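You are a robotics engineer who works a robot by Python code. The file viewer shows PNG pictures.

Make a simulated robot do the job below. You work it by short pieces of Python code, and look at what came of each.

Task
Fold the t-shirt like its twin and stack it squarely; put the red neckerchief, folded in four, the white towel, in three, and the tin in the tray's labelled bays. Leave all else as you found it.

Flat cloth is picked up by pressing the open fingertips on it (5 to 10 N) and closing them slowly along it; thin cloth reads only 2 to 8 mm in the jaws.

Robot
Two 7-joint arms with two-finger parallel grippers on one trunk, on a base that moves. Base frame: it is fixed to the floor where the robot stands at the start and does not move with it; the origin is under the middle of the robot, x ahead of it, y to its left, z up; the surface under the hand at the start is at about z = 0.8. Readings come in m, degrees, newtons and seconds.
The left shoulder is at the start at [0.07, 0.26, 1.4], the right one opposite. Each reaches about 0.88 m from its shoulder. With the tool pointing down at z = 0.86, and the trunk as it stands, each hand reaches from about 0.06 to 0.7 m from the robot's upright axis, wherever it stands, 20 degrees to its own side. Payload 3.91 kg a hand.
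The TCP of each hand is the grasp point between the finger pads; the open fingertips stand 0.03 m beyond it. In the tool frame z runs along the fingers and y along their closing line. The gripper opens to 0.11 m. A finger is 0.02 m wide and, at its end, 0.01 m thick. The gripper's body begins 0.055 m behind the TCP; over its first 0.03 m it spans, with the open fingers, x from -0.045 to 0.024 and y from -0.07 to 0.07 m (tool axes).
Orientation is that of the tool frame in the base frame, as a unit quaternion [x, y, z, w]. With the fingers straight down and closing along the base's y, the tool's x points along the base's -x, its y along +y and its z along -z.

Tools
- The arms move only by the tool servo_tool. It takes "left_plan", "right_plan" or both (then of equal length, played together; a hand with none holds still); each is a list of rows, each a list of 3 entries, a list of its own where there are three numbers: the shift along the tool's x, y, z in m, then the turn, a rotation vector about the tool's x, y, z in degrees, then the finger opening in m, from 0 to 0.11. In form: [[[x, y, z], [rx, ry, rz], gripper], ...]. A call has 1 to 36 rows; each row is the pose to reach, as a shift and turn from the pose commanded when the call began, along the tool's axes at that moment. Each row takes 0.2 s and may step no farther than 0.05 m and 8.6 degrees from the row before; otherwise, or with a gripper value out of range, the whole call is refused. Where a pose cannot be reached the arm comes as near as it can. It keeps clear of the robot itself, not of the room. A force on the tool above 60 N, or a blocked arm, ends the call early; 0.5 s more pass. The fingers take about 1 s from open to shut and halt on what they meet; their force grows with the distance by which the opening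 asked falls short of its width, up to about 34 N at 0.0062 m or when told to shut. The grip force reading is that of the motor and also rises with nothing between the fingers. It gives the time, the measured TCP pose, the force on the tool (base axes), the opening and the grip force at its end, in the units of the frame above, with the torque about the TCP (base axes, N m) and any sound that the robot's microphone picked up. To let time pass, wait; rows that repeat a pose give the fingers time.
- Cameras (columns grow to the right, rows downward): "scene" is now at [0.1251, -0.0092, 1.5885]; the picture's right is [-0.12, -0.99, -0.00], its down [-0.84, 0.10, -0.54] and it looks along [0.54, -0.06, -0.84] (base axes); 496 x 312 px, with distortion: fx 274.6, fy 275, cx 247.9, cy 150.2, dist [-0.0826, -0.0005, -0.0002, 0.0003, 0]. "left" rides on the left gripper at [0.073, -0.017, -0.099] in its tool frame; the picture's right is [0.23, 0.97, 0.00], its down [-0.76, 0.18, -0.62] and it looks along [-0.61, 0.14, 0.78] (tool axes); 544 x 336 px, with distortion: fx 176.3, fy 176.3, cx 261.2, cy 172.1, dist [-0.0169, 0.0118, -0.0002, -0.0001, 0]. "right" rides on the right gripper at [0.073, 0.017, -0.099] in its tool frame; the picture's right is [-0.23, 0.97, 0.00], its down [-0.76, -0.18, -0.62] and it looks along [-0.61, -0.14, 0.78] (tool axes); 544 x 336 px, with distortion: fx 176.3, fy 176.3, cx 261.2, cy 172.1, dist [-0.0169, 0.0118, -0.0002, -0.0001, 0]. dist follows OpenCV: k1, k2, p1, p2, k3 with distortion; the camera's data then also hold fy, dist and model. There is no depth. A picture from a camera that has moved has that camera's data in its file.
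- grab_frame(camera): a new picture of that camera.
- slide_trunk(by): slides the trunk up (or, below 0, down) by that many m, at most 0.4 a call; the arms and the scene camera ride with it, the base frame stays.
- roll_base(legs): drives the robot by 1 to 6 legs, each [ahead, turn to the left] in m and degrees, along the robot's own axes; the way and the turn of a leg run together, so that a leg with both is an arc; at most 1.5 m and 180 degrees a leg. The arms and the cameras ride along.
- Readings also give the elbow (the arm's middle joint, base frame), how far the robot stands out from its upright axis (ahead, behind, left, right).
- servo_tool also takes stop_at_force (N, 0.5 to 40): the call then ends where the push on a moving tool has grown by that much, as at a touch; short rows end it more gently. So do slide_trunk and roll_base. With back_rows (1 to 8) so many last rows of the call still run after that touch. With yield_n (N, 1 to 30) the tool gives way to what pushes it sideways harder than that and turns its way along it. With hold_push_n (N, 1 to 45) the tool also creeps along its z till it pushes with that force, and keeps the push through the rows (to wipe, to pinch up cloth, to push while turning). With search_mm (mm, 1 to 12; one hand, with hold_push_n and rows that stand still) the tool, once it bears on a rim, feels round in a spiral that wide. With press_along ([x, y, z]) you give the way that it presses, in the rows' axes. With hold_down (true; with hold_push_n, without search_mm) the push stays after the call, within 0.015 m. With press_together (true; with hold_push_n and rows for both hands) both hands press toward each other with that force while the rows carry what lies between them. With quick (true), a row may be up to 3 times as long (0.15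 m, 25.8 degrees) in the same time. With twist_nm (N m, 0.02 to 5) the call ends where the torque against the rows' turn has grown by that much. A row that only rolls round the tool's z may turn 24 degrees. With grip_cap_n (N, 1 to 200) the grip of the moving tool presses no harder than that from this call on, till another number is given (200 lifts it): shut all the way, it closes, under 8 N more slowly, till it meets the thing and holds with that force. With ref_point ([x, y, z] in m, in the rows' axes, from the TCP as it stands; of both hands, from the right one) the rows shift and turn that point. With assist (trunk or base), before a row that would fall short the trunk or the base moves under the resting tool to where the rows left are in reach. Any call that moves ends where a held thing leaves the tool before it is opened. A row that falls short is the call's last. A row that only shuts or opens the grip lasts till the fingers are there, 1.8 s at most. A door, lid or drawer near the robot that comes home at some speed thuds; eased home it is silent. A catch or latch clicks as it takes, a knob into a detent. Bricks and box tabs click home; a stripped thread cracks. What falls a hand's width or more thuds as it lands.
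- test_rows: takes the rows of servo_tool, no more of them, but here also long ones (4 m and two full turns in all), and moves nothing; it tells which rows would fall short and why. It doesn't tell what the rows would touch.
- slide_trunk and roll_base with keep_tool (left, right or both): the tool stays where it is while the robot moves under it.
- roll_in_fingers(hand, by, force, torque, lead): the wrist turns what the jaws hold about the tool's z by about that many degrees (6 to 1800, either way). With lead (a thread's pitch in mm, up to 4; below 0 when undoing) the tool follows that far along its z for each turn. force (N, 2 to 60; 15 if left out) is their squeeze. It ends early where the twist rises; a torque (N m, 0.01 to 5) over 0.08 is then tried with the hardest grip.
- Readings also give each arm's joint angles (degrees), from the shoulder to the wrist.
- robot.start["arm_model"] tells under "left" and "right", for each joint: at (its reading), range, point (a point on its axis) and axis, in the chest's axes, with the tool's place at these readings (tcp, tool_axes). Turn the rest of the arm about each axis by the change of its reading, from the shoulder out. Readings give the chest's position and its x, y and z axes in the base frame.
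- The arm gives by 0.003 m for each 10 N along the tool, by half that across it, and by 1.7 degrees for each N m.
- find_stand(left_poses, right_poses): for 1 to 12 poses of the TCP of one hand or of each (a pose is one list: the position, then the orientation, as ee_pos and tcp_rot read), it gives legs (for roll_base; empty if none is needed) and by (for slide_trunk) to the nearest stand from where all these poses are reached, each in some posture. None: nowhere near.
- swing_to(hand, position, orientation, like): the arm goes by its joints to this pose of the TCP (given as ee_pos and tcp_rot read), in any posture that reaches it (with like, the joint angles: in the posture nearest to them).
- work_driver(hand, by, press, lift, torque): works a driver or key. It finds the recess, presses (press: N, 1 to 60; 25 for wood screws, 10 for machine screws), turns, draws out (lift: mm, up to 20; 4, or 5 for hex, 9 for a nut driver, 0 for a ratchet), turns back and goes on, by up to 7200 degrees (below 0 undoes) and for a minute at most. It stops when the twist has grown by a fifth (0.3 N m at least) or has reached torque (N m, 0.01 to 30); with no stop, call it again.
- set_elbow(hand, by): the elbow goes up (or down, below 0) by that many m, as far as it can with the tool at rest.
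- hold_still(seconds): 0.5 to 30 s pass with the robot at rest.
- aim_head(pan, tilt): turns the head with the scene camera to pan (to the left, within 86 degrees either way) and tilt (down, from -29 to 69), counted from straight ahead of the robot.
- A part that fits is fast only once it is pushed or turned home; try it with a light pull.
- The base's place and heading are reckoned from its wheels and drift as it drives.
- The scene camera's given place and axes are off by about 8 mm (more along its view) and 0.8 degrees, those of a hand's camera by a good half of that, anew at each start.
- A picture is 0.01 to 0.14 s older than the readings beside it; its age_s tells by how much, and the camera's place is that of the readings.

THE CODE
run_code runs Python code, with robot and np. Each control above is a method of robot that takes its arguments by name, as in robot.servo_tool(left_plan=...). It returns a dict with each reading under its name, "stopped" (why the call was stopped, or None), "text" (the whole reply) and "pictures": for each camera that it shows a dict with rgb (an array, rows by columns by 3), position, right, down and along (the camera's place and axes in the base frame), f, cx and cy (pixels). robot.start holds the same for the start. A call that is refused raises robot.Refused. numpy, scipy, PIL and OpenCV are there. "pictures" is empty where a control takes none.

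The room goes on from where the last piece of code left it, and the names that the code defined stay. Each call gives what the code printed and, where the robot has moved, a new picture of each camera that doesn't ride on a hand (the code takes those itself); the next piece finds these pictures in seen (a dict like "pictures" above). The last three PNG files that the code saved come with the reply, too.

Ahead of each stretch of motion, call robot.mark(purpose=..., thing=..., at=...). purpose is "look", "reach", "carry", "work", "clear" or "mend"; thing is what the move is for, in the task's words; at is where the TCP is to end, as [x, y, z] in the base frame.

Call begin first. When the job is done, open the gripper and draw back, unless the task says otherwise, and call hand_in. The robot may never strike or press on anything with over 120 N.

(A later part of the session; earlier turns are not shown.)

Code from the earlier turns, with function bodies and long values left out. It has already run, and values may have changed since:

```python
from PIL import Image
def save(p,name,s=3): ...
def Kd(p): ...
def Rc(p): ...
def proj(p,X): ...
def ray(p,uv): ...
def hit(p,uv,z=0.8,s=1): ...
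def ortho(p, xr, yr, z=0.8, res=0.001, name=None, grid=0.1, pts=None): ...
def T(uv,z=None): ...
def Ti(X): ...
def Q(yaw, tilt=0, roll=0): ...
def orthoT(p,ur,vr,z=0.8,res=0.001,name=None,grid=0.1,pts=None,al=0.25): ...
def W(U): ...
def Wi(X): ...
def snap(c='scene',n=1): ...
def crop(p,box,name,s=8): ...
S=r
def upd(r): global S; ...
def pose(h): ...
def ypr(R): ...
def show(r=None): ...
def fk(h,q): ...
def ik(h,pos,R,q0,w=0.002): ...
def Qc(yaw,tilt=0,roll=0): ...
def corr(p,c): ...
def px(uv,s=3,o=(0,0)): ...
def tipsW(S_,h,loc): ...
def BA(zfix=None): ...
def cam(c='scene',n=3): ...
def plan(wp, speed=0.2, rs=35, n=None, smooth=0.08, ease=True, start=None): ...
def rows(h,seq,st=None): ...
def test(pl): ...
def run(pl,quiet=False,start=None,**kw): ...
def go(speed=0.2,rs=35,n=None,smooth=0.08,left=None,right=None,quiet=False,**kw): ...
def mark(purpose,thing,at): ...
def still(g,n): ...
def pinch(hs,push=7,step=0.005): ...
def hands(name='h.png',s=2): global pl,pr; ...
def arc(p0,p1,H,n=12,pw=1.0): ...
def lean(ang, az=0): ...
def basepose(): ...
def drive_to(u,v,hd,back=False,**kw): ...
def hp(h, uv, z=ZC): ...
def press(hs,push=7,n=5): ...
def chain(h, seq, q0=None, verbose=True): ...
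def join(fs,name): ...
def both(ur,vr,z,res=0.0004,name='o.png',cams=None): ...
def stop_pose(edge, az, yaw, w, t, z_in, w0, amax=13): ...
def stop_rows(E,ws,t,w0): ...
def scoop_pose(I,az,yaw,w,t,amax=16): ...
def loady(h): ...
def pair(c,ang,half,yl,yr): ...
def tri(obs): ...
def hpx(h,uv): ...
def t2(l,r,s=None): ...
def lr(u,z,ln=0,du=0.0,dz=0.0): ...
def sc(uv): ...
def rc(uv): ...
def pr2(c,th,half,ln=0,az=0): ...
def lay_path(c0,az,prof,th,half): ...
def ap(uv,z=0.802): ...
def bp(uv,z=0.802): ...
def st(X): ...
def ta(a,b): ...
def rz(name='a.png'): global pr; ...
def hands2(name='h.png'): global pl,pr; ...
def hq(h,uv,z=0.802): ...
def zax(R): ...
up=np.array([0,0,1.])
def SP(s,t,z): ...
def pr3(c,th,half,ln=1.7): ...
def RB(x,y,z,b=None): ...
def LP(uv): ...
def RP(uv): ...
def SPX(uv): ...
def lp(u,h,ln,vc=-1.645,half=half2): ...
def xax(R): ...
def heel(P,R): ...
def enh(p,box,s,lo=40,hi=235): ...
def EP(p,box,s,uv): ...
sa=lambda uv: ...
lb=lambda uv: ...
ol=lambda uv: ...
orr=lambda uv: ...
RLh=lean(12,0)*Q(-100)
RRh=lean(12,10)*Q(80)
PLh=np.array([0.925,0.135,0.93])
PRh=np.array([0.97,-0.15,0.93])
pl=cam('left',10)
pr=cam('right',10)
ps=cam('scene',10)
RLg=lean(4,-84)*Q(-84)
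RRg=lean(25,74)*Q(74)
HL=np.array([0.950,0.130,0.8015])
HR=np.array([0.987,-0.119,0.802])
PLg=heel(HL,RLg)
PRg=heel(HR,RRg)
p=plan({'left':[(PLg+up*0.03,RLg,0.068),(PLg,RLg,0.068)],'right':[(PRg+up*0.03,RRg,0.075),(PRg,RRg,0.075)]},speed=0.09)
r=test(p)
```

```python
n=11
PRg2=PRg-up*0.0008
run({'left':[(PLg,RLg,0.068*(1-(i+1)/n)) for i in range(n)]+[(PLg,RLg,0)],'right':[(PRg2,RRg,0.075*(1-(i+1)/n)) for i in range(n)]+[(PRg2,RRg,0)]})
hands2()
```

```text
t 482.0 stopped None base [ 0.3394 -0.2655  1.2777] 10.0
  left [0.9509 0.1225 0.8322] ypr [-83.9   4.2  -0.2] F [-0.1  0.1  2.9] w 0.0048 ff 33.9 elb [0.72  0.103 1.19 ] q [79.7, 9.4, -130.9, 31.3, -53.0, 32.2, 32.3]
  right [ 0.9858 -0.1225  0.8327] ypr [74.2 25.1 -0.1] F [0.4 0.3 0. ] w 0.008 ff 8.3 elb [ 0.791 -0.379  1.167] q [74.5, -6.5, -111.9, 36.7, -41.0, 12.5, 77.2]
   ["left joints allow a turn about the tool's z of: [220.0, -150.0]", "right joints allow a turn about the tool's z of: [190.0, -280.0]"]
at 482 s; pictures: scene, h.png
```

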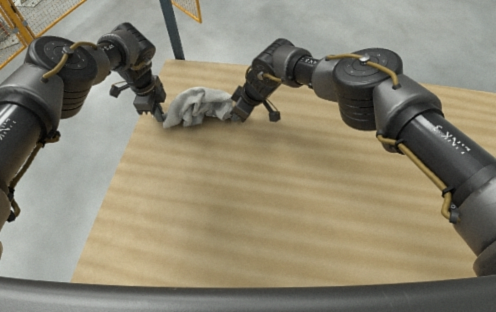

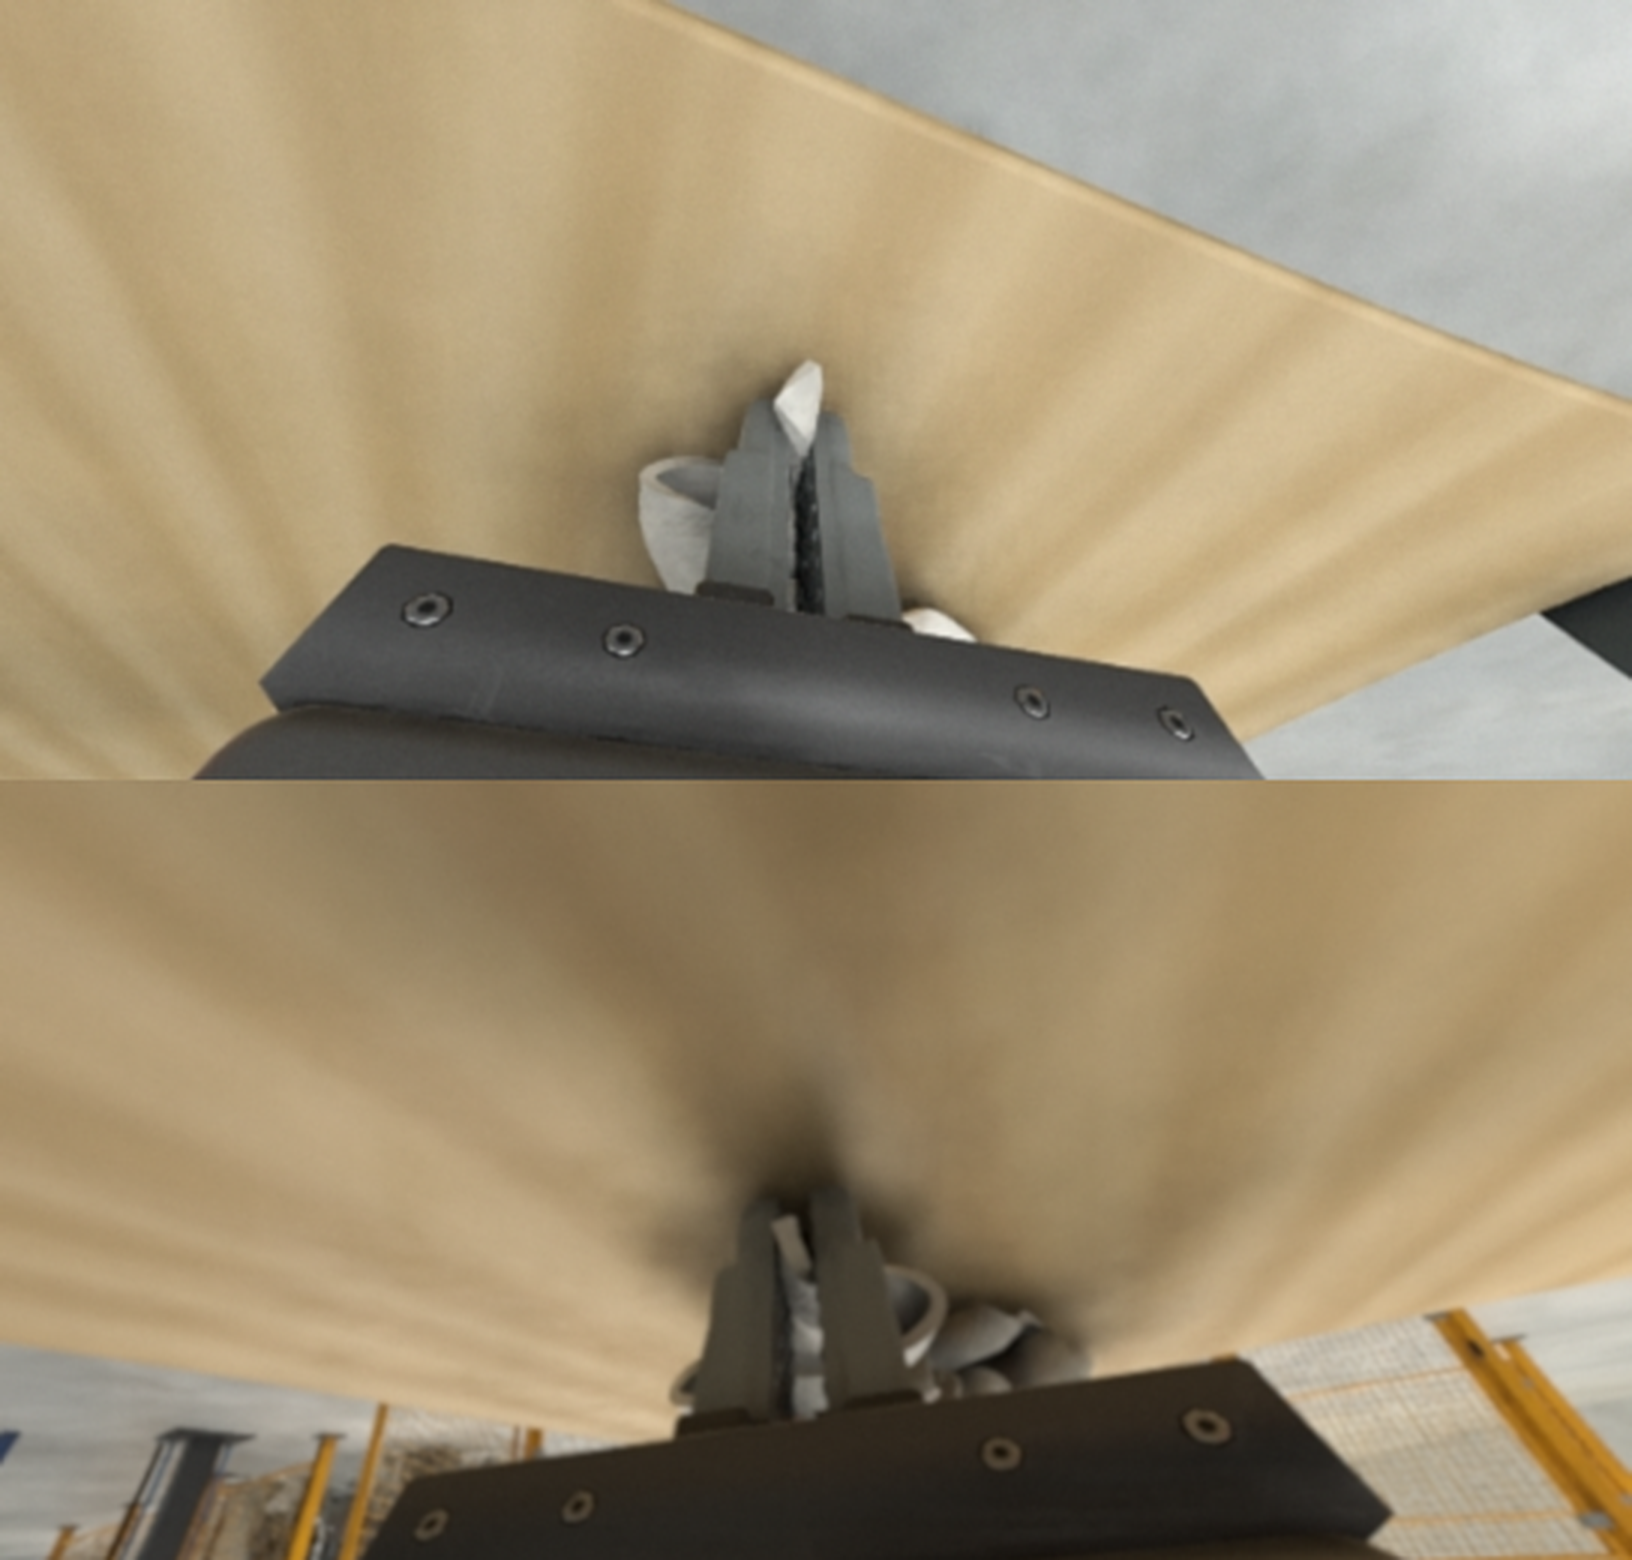

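```python
pL0,pR0=pose('left')[0],pose('right')[0]
hd=basepose()[2]
LE=(RB(0.50,0.16,1.03),lean(10,hd-90)*Q(hd-90)); RE=(RB(0.50,-0.09,1.03),lean(10,hd+90)*Q(hd+90))
p=plan({'left':[(pL0+[-0.005,-0.003,0.06],None,0),(LE[0],LE[1],0)],'right':[(pR0+[-0.005,0.003,0.06],None,0),(RE[0],RE[1],0)]},speed=0.12)
r=test(p)
if 'every row' in r['text']:
    mark('work','white towel',RE[0]+up*0.25)
    run(p); hands2(); ps=cam('scene',3); save(ps,'s.png',3)
```

```text
test 15 every row is in reach
t 485.5 stopped None base [ 0.3398 -0.2653  1.2798] 10.0
  left [ 0.8034 -0.0217  1.0278] ypr [-80.1  10.   -0. ] F [ 0.3  0.  -0.1] w 0.0048 ff 33.8 elb [0.672 0.221 1.33 ] q [99.6, 29.9, -102.9, 108.9, -69.8, 7.1, 79.7]
  right [ 0.8466 -0.2672  1.0288] ypr [99.8 10.4 -0.1] F [ 0.2  0.3 -0.6] w 0.0076 ff 7.3 elb [ 0.825 -0.543  1.348] q [102.1, 19.0, -106.9, 105.2, -64.2, 8.3, 86.8]
   ["left joints allow a turn about the tool's z of: [260.0, -90.0]", "right joints allow a turn about the tool's z of: [90.0, -270.0]"]
at 490 s; pictures: scene, h.png, s.png
```

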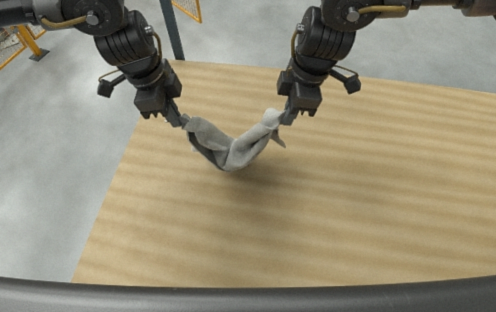

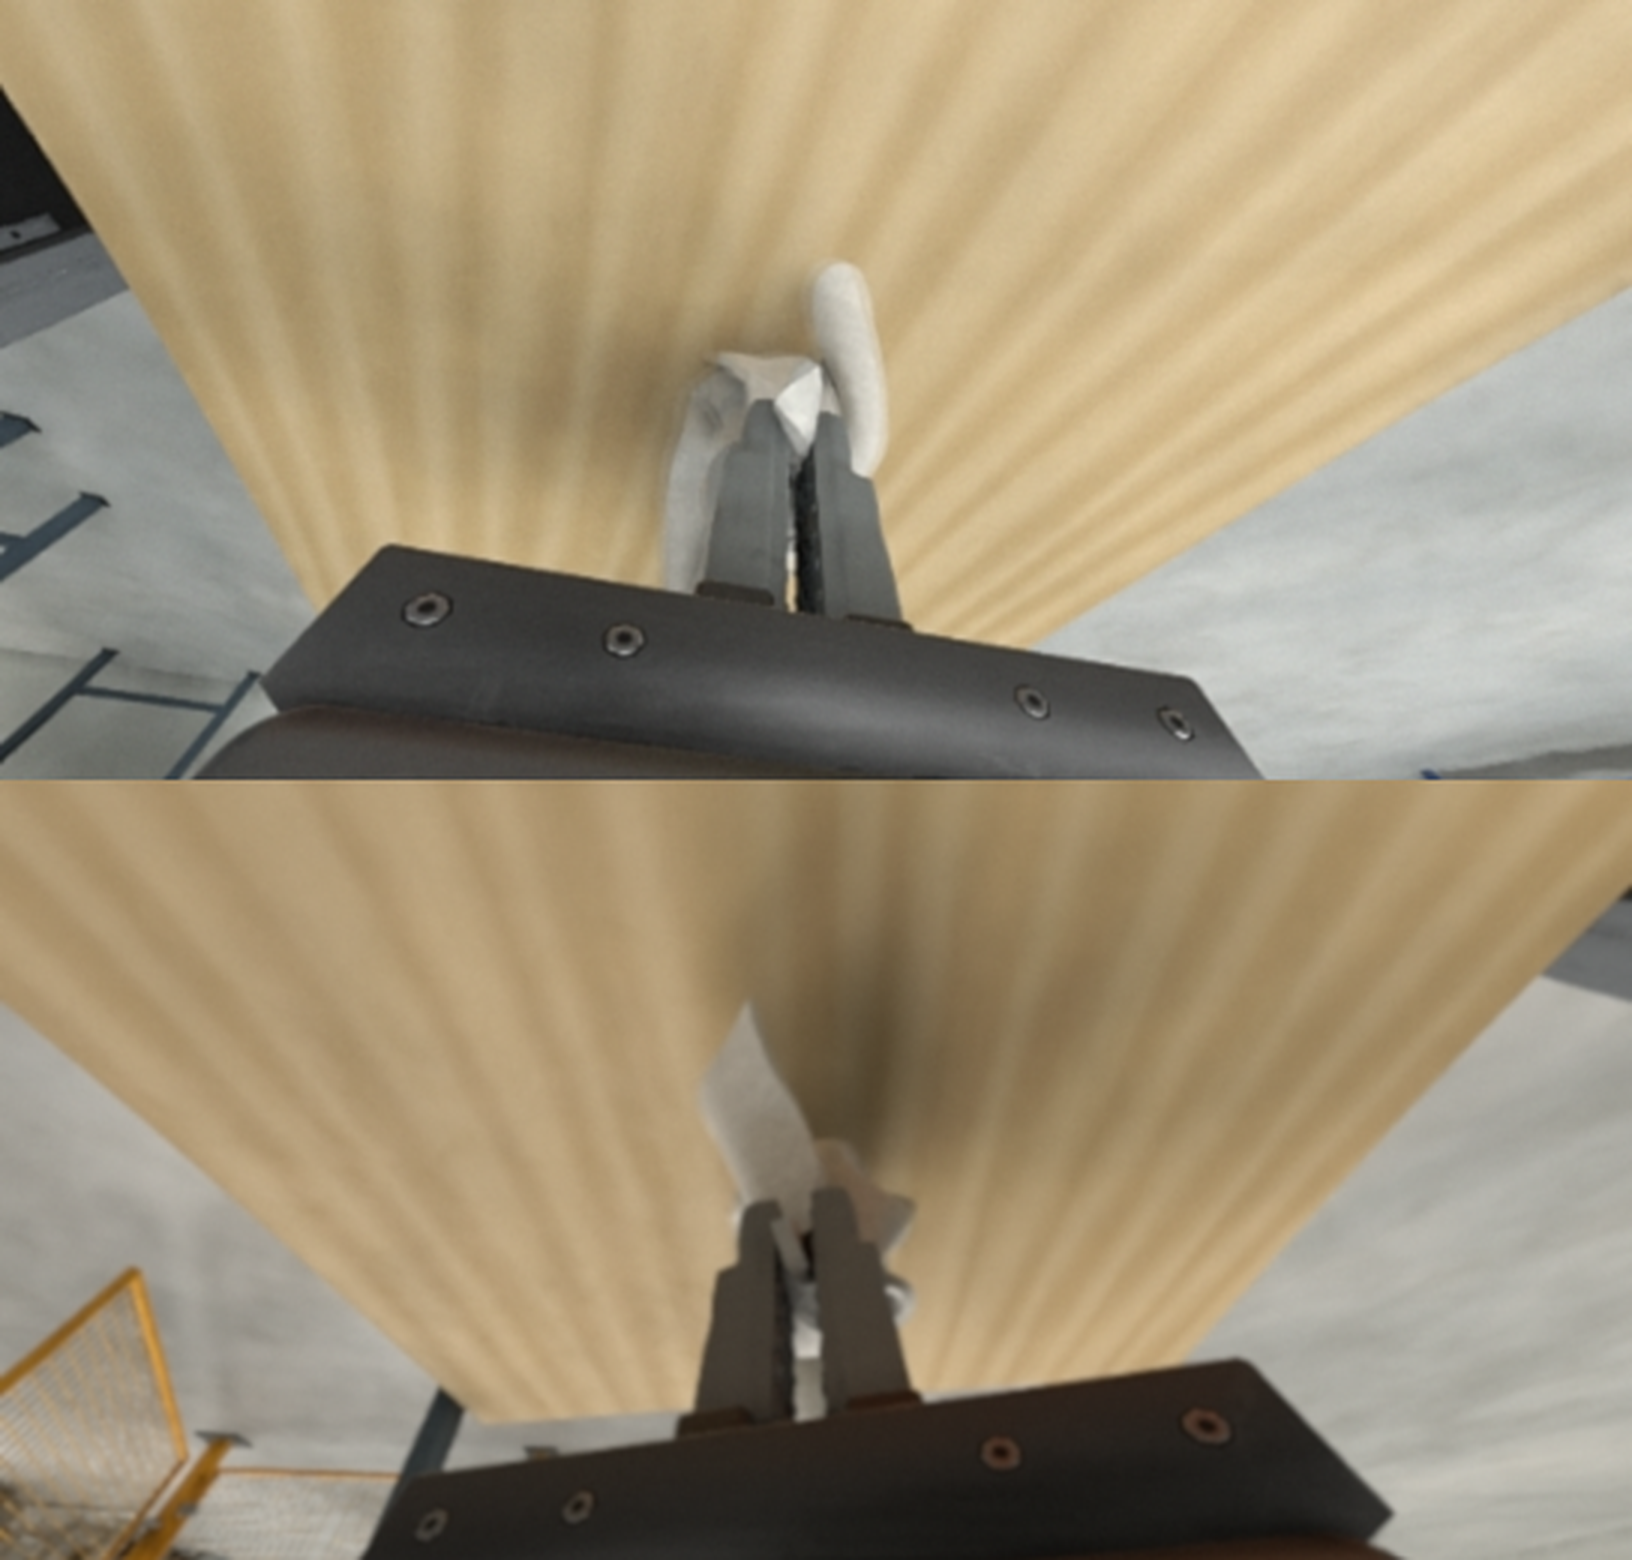

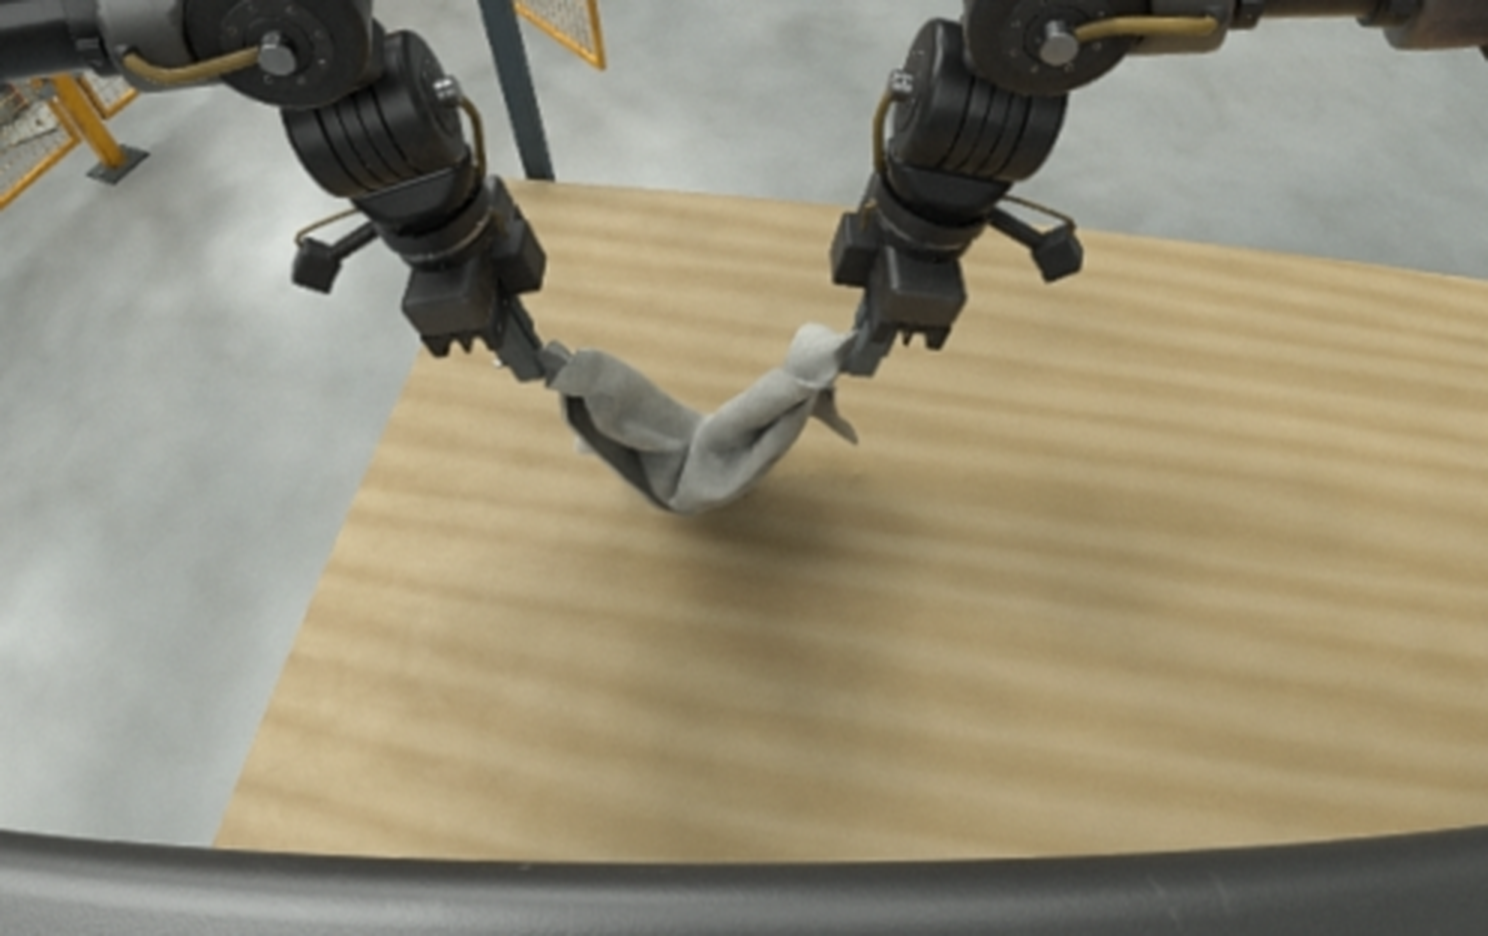

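```python
ps=cam('scene',10); enh(ps,(160,95,300,180),11,20,210).save('a.png')
print([k for k in S.keys()])
```

```text
['stopped', 'text', 'time', 'left_ee_pos', 'left_tcp_rot', 'left_wrist_force', 'left_ft_torque', 'left_grip_width', 'left_finger_force', 'left_joint angles', 'left_elbow', 'right_ee_pos', 'right_tcp_rot', 'right_wrist_force', 'right_ft_torque', 'right_grip_width', 'right_finger_force', 'right_joint angles', 'right_elbow', "left joints allow a turn about the tool's z of", "right joints allow a turn about the tool's z of", 'trunk travel left (down, up)', 'robot x, y, heading', 'stands out', 'chest position', 'chest axes', 'head pan, tilt', 'pictures']
at 490 s; pictures: a.png
```

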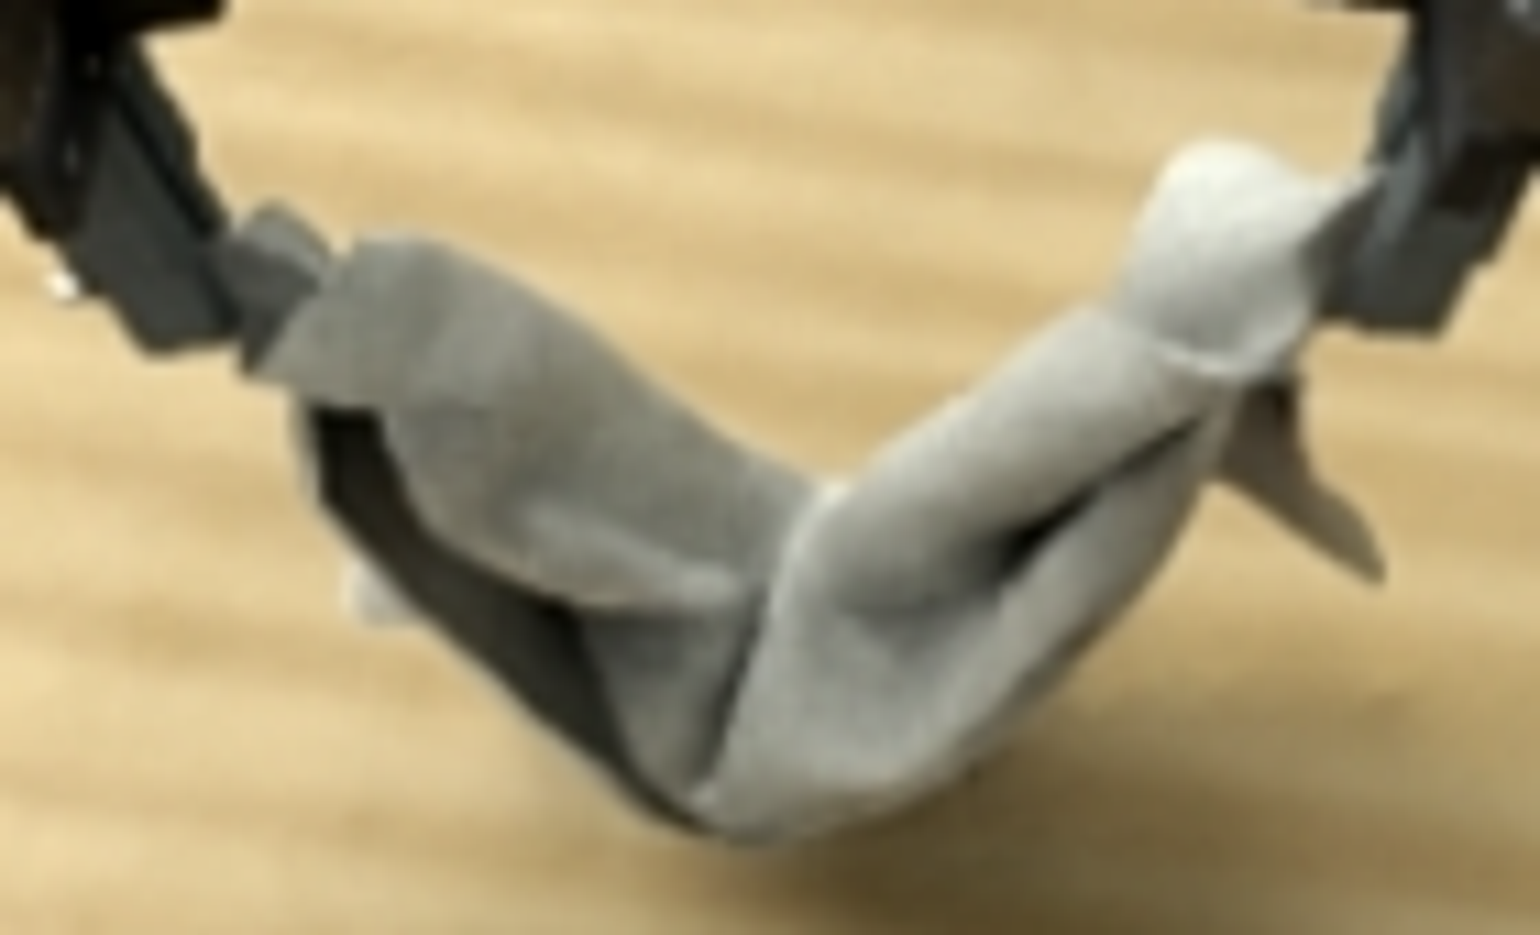

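```python
print(S['trunk travel left (down, up)'])
LE=(RB(0.49,0.25,1.10),lean(25,hd-90)*Q(hd-90)); RE=(RB(0.49,-0.22,1.10),lean(25,hd+90)*Q(hd+90))
p=plan({'left':[(LE[0],LE[1],0)],'right':[(RE[0],RE[1],0)]},speed=0.05)
r=test(p)
if 'every row' in r['text']:
    run(p,stop_at_force=2.5); hands2(); ps=cam('scene',5); save(ps,'s.png',3)
```

```text
[-0.788, 0.152]
test 17 every row is in reach
t 496.6 stopped None base [ 0.3397 -0.2658  1.2786] 10.0
  left [0.7788 0.0652 1.1007] ypr [-80.2  24.6   0.1] F [ 0.4 -0.7  0.1] w 0.0048 ff 34.0 elb [0.565 0.319 1.341] q [104.9, 51.6, -98.5, 112.7, -66.6, 20.7, 66.7]
  right [ 0.861  -0.3969  1.101 ] ypr [99.8 24.6  0.1] F [ 0.3  0.9 -0.2] w 0.0076 ff 6.1 elb [ 0.762 -0.716  1.358] q [107.9, 46.9, -103.5, 113.3, -61.1, 20.2, 71.8]
   ["left joints allow a turn about the tool's z of: [240.0, -100.0]", "right joints allow a turn about the tool's z of: [100.0, -250.0]"]
at 498 s; pictures: scene, h.png, s.png
```

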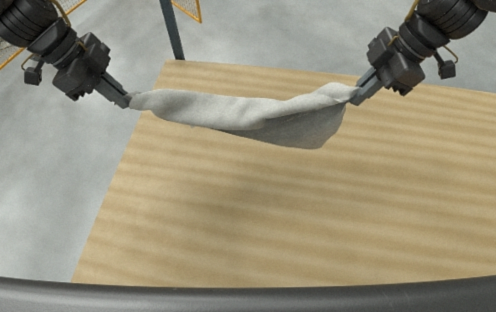

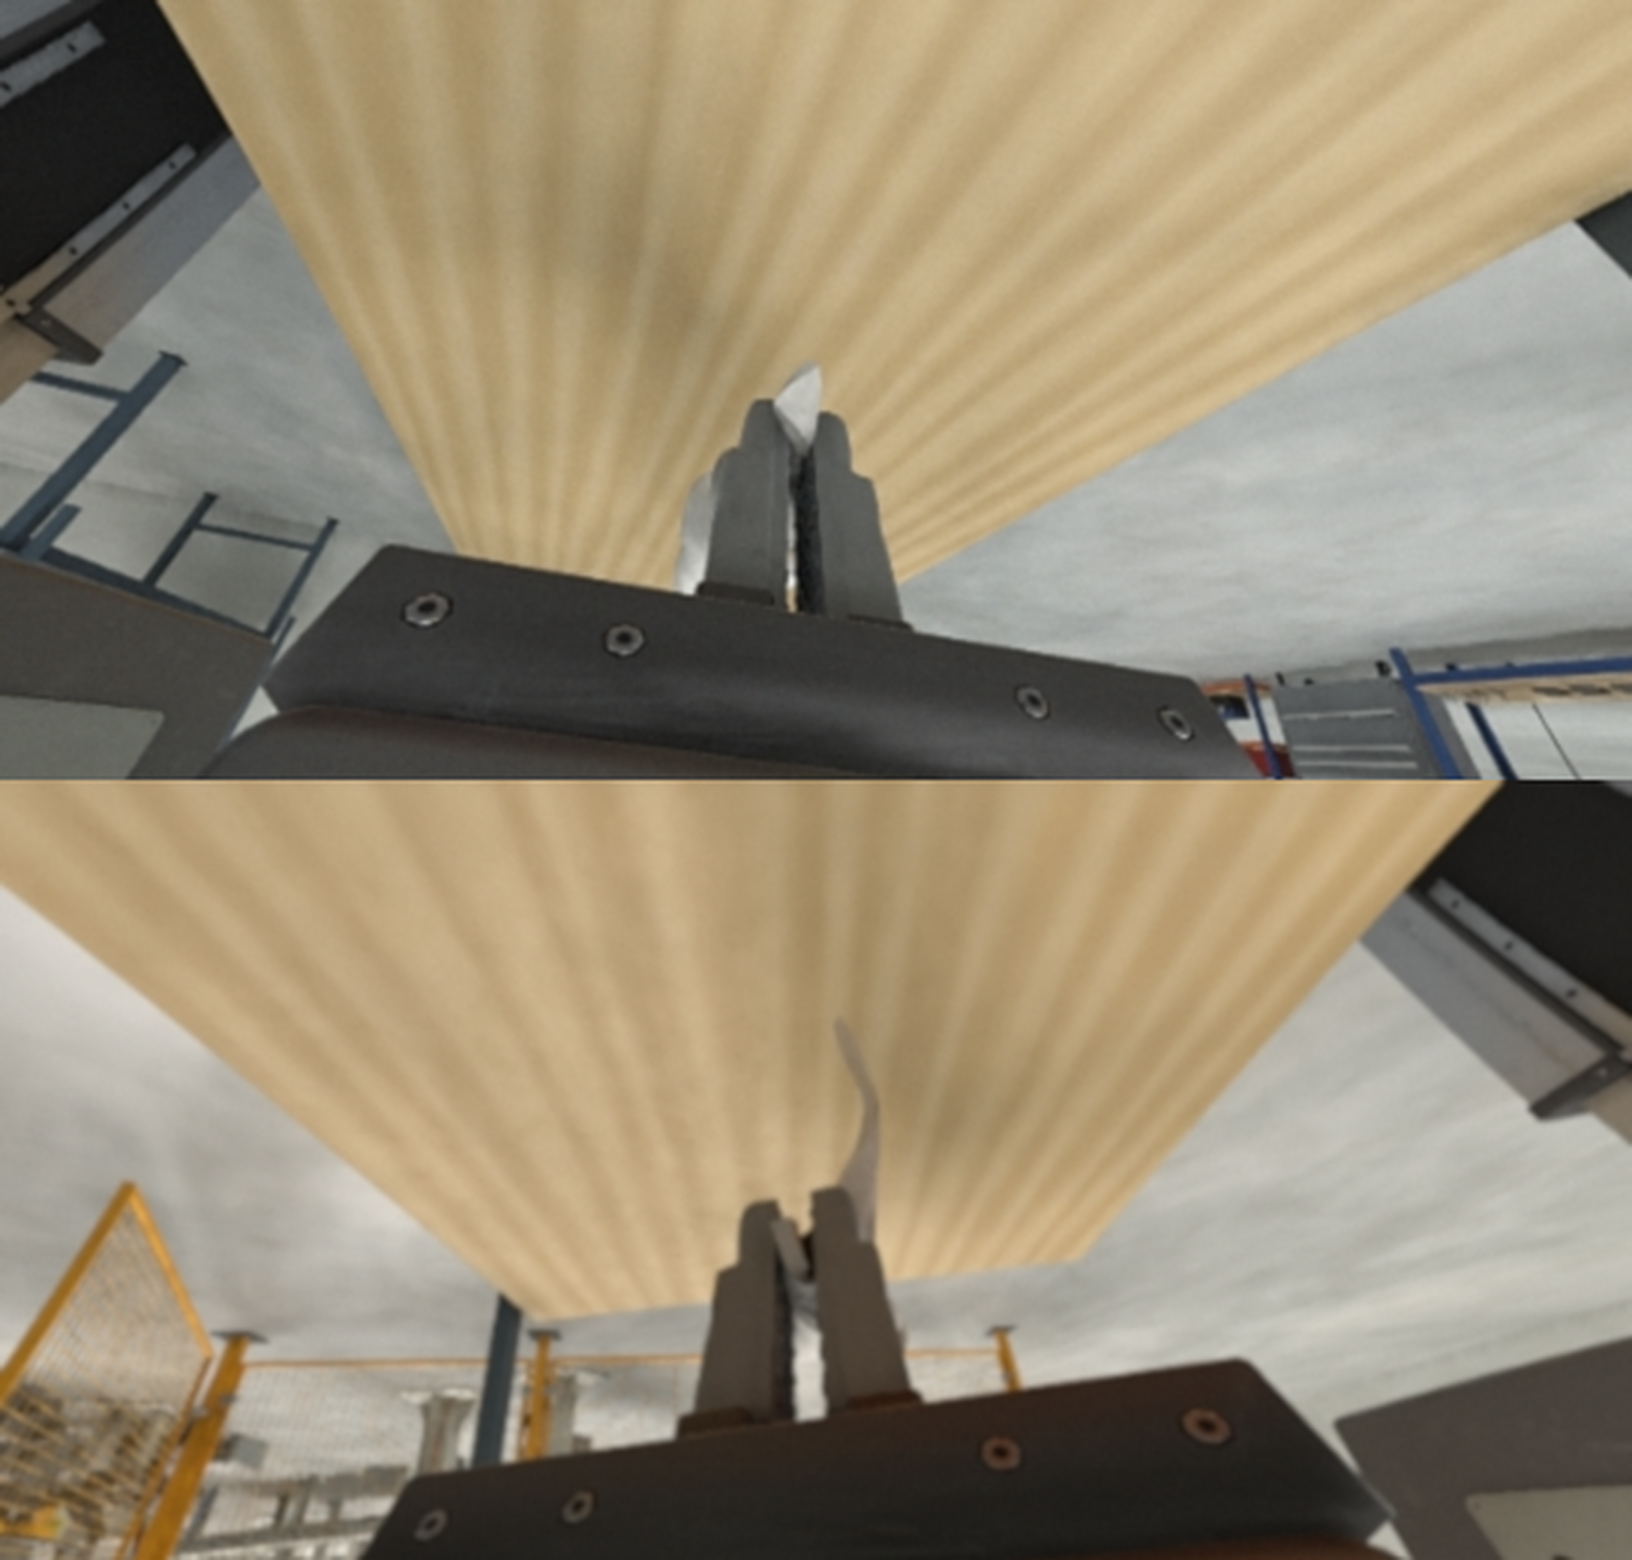

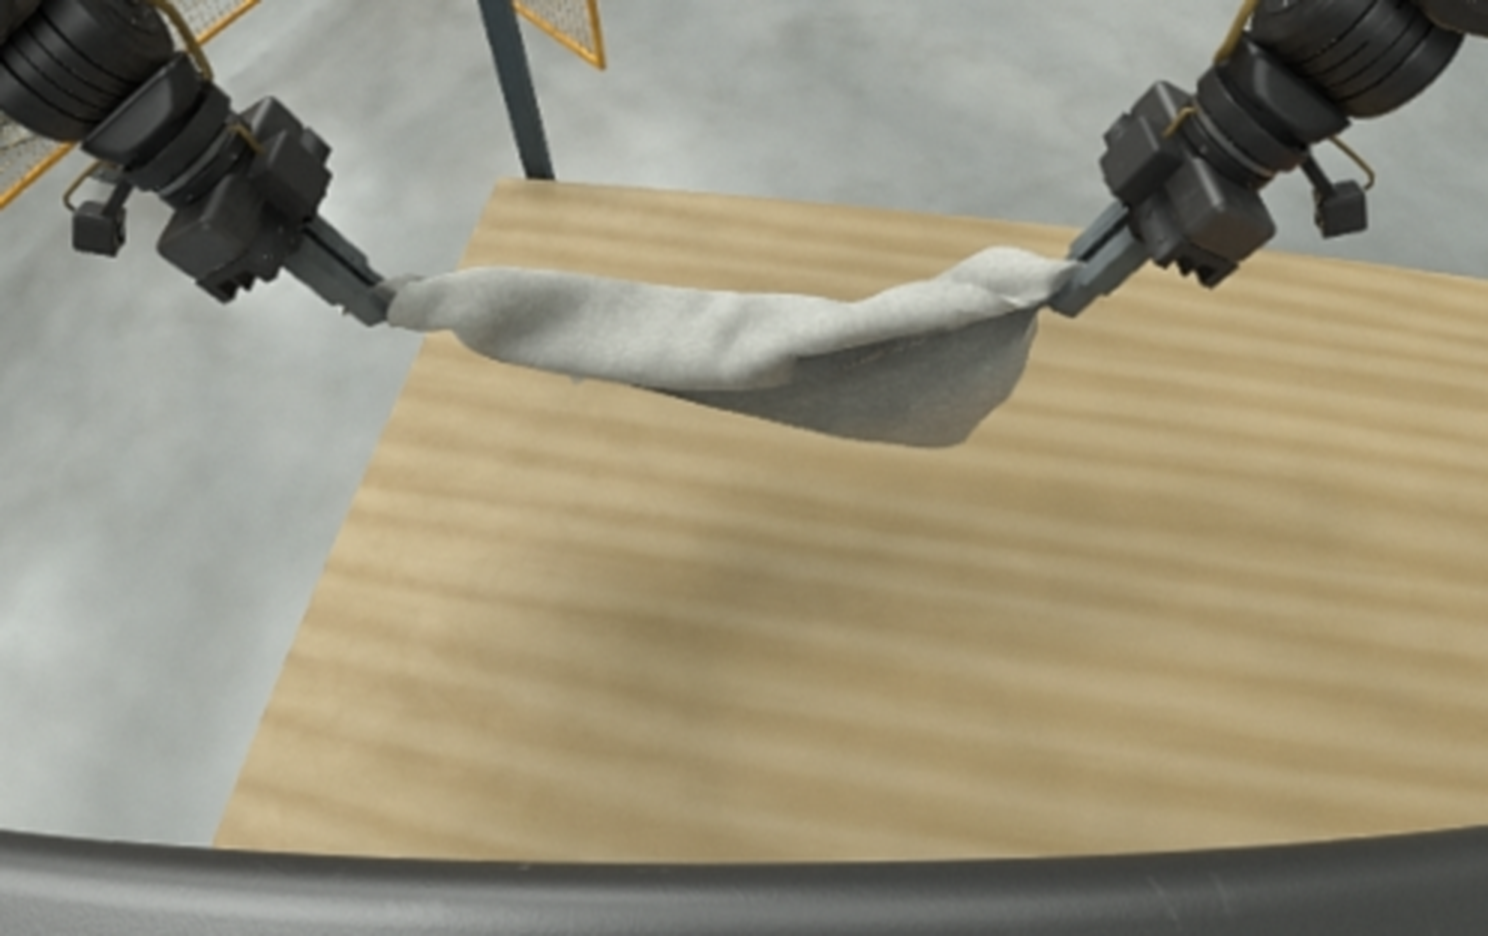

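```python
ps=cam('scene',12); enh(ps,(110,70,370,160),6,50,215).save('a.png')
pr=cam('right',5); pl=cam('left',5)
print('hanging corner',tri([RP((836,1020)),SPX((965,445))]),tri([RP((836,1020)),SPX((940,447))]),tri([RP((876,1105)),SPX((1015,385))]))
Image.fromarray(np.concatenate([pl['rgb'],pr['rgb']],0)).resize((544*2,336*4),Image.LANCZOS).save('h.png')
```

```text
hanging corner (array([ 0.8288, -0.3514,  0.9374]), [0.0022, 0.0022]) (array([ 0.8292, -0.3372,  0.9233]), [0.0024, 0.0024]) (array([ 0.8285, -0.3708,  1.0155]), [0.0007, 0.0007])
at 498 s; pictures: a.png, h.png
```

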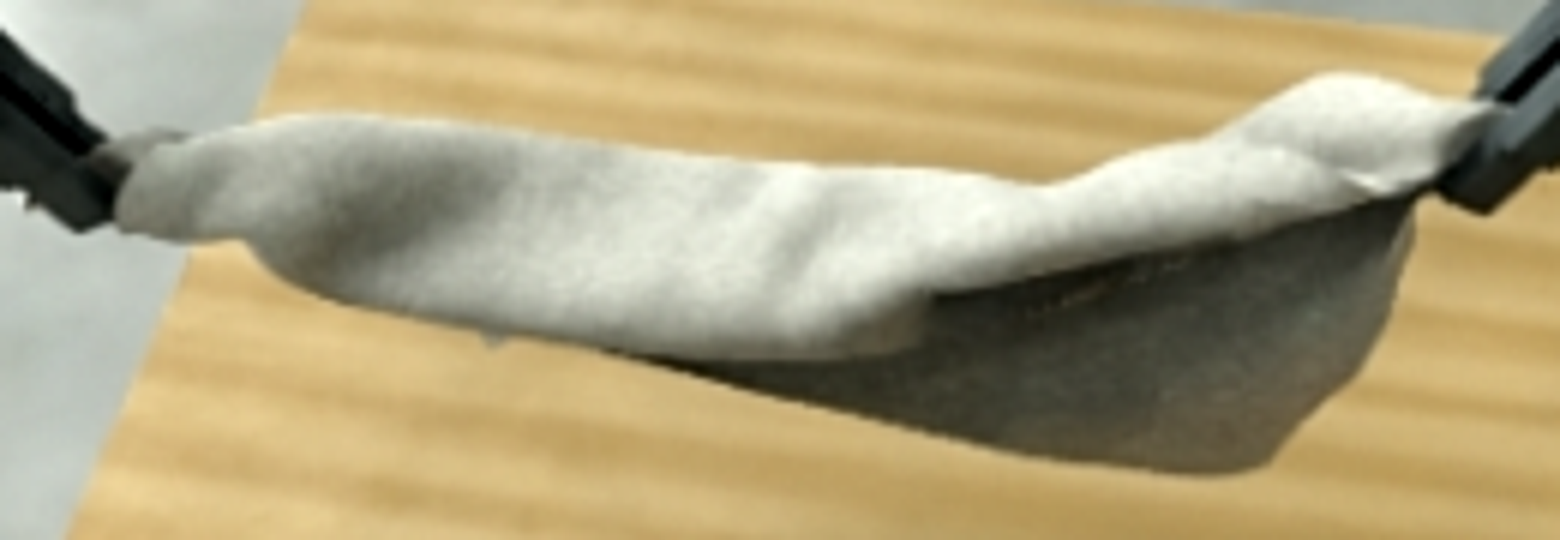

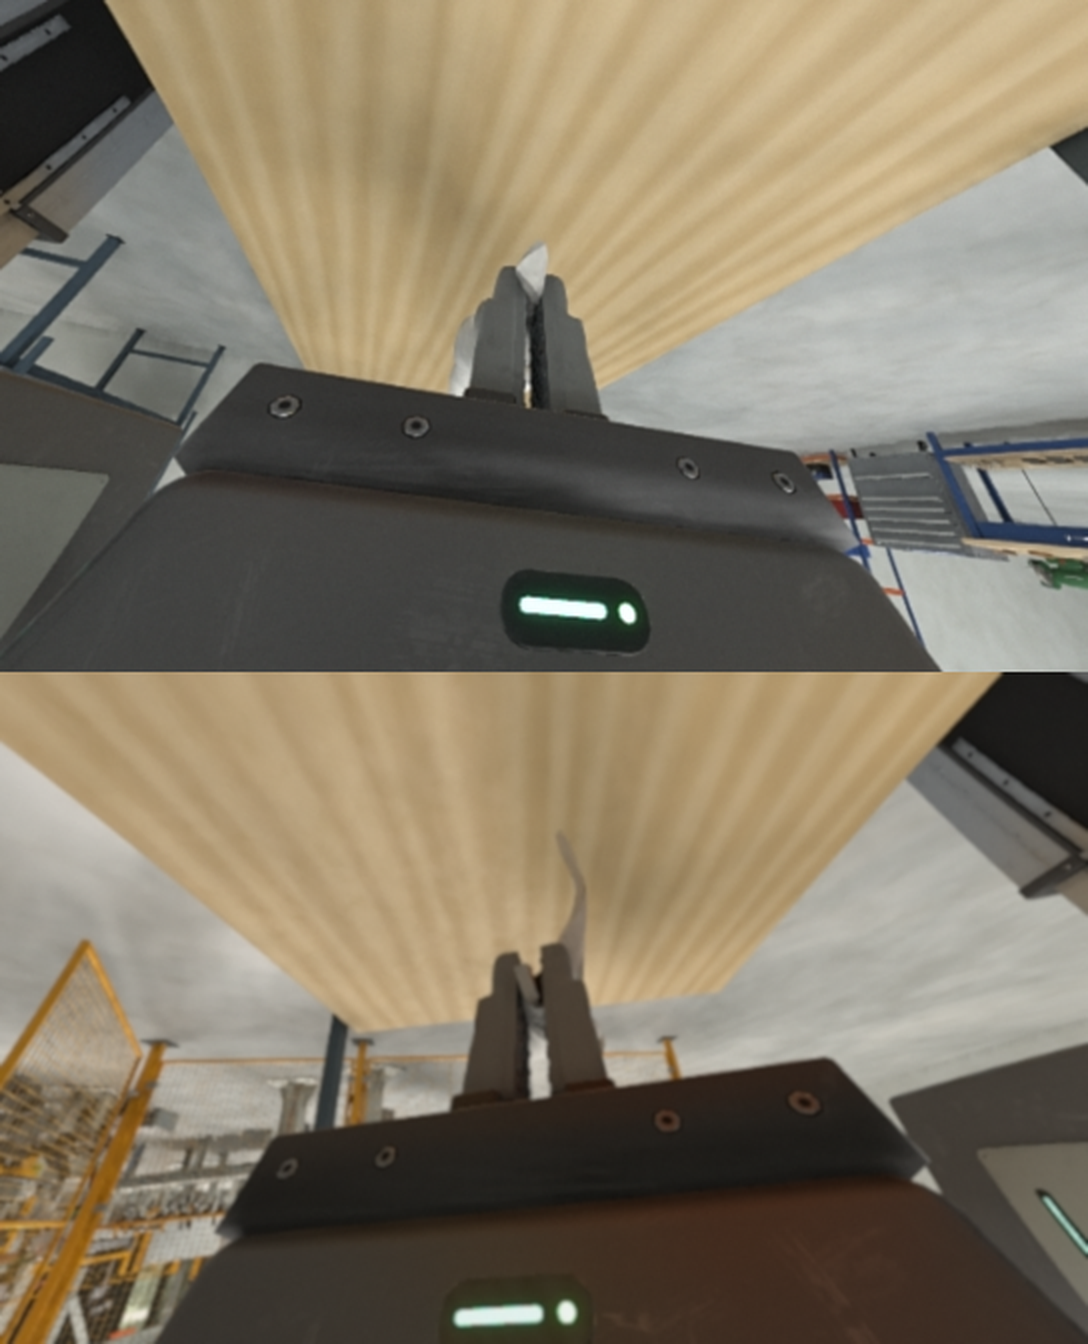

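```python
LE=(RB(0.49,0.285,1.11),lean(30,hd-90)*Q(hd-90)); RE=(RB(0.49,-0.255,1.11),lean(30,hd+90)*Q(hd+90))
p=plan({'left':[(LE[0],LE[1],0)],'right':[(RE[0],RE[1],0)]},speed=0.02)
r=test(p)
if 'every row' in r['text']:
    run(p,stop_at_force=2.0); ps=cam('scene',8); enh(ps,(90,50,400,190),5,50,215).save('a.png'); hands2()
    tl_,tr_=[pose(h)[0]+0.03*zax(pose(h)[1]) for h in ('left','right')]; print(np.linalg.norm(tl_-tr_))
```

```text
test 12 every row is in reach
t 500.6 stopped stopped in row 12 (left hand): the force on the tool changed by as much as was asked; the commanded pose now lies on the row's line, as far along as the tool got base [ 0.3399 -0.2657  1.2785] 10.0
  left [0.7736 0.0945 1.1085] ypr [-79.7  29.9   0.1] F [ 0.5 -1.9  0.1] w 0.0048 ff 34.2 elb [0.533 0.338 1.331] q [104.2, 57.4, -97.5, 110.5, -65.4, 25.3, 60.8]
  right [ 0.8655 -0.4269  1.1083] ypr [100.1  29.8  -0. ] F [-0.2  1.7 -0.3] w 0.0076 ff 6.5 elb [ 0.739 -0.75   1.347] q [107.3, 53.3, -102.7, 112.0, -59.9, 24.4, 65.8]
   ["left joints allow a turn about the tool's z of: [230.0, -110.0]", "right joints allow a turn about the tool's z of: [110.0, -240.0]", "stopped in row 12 (left hand): the force on the tool changed by as much as was asked; the commanded pose now lies on the row's line, as far along as the tool got"]
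0.49960878456433355
at 502 s; pictures: scene, a.png, h.png
```

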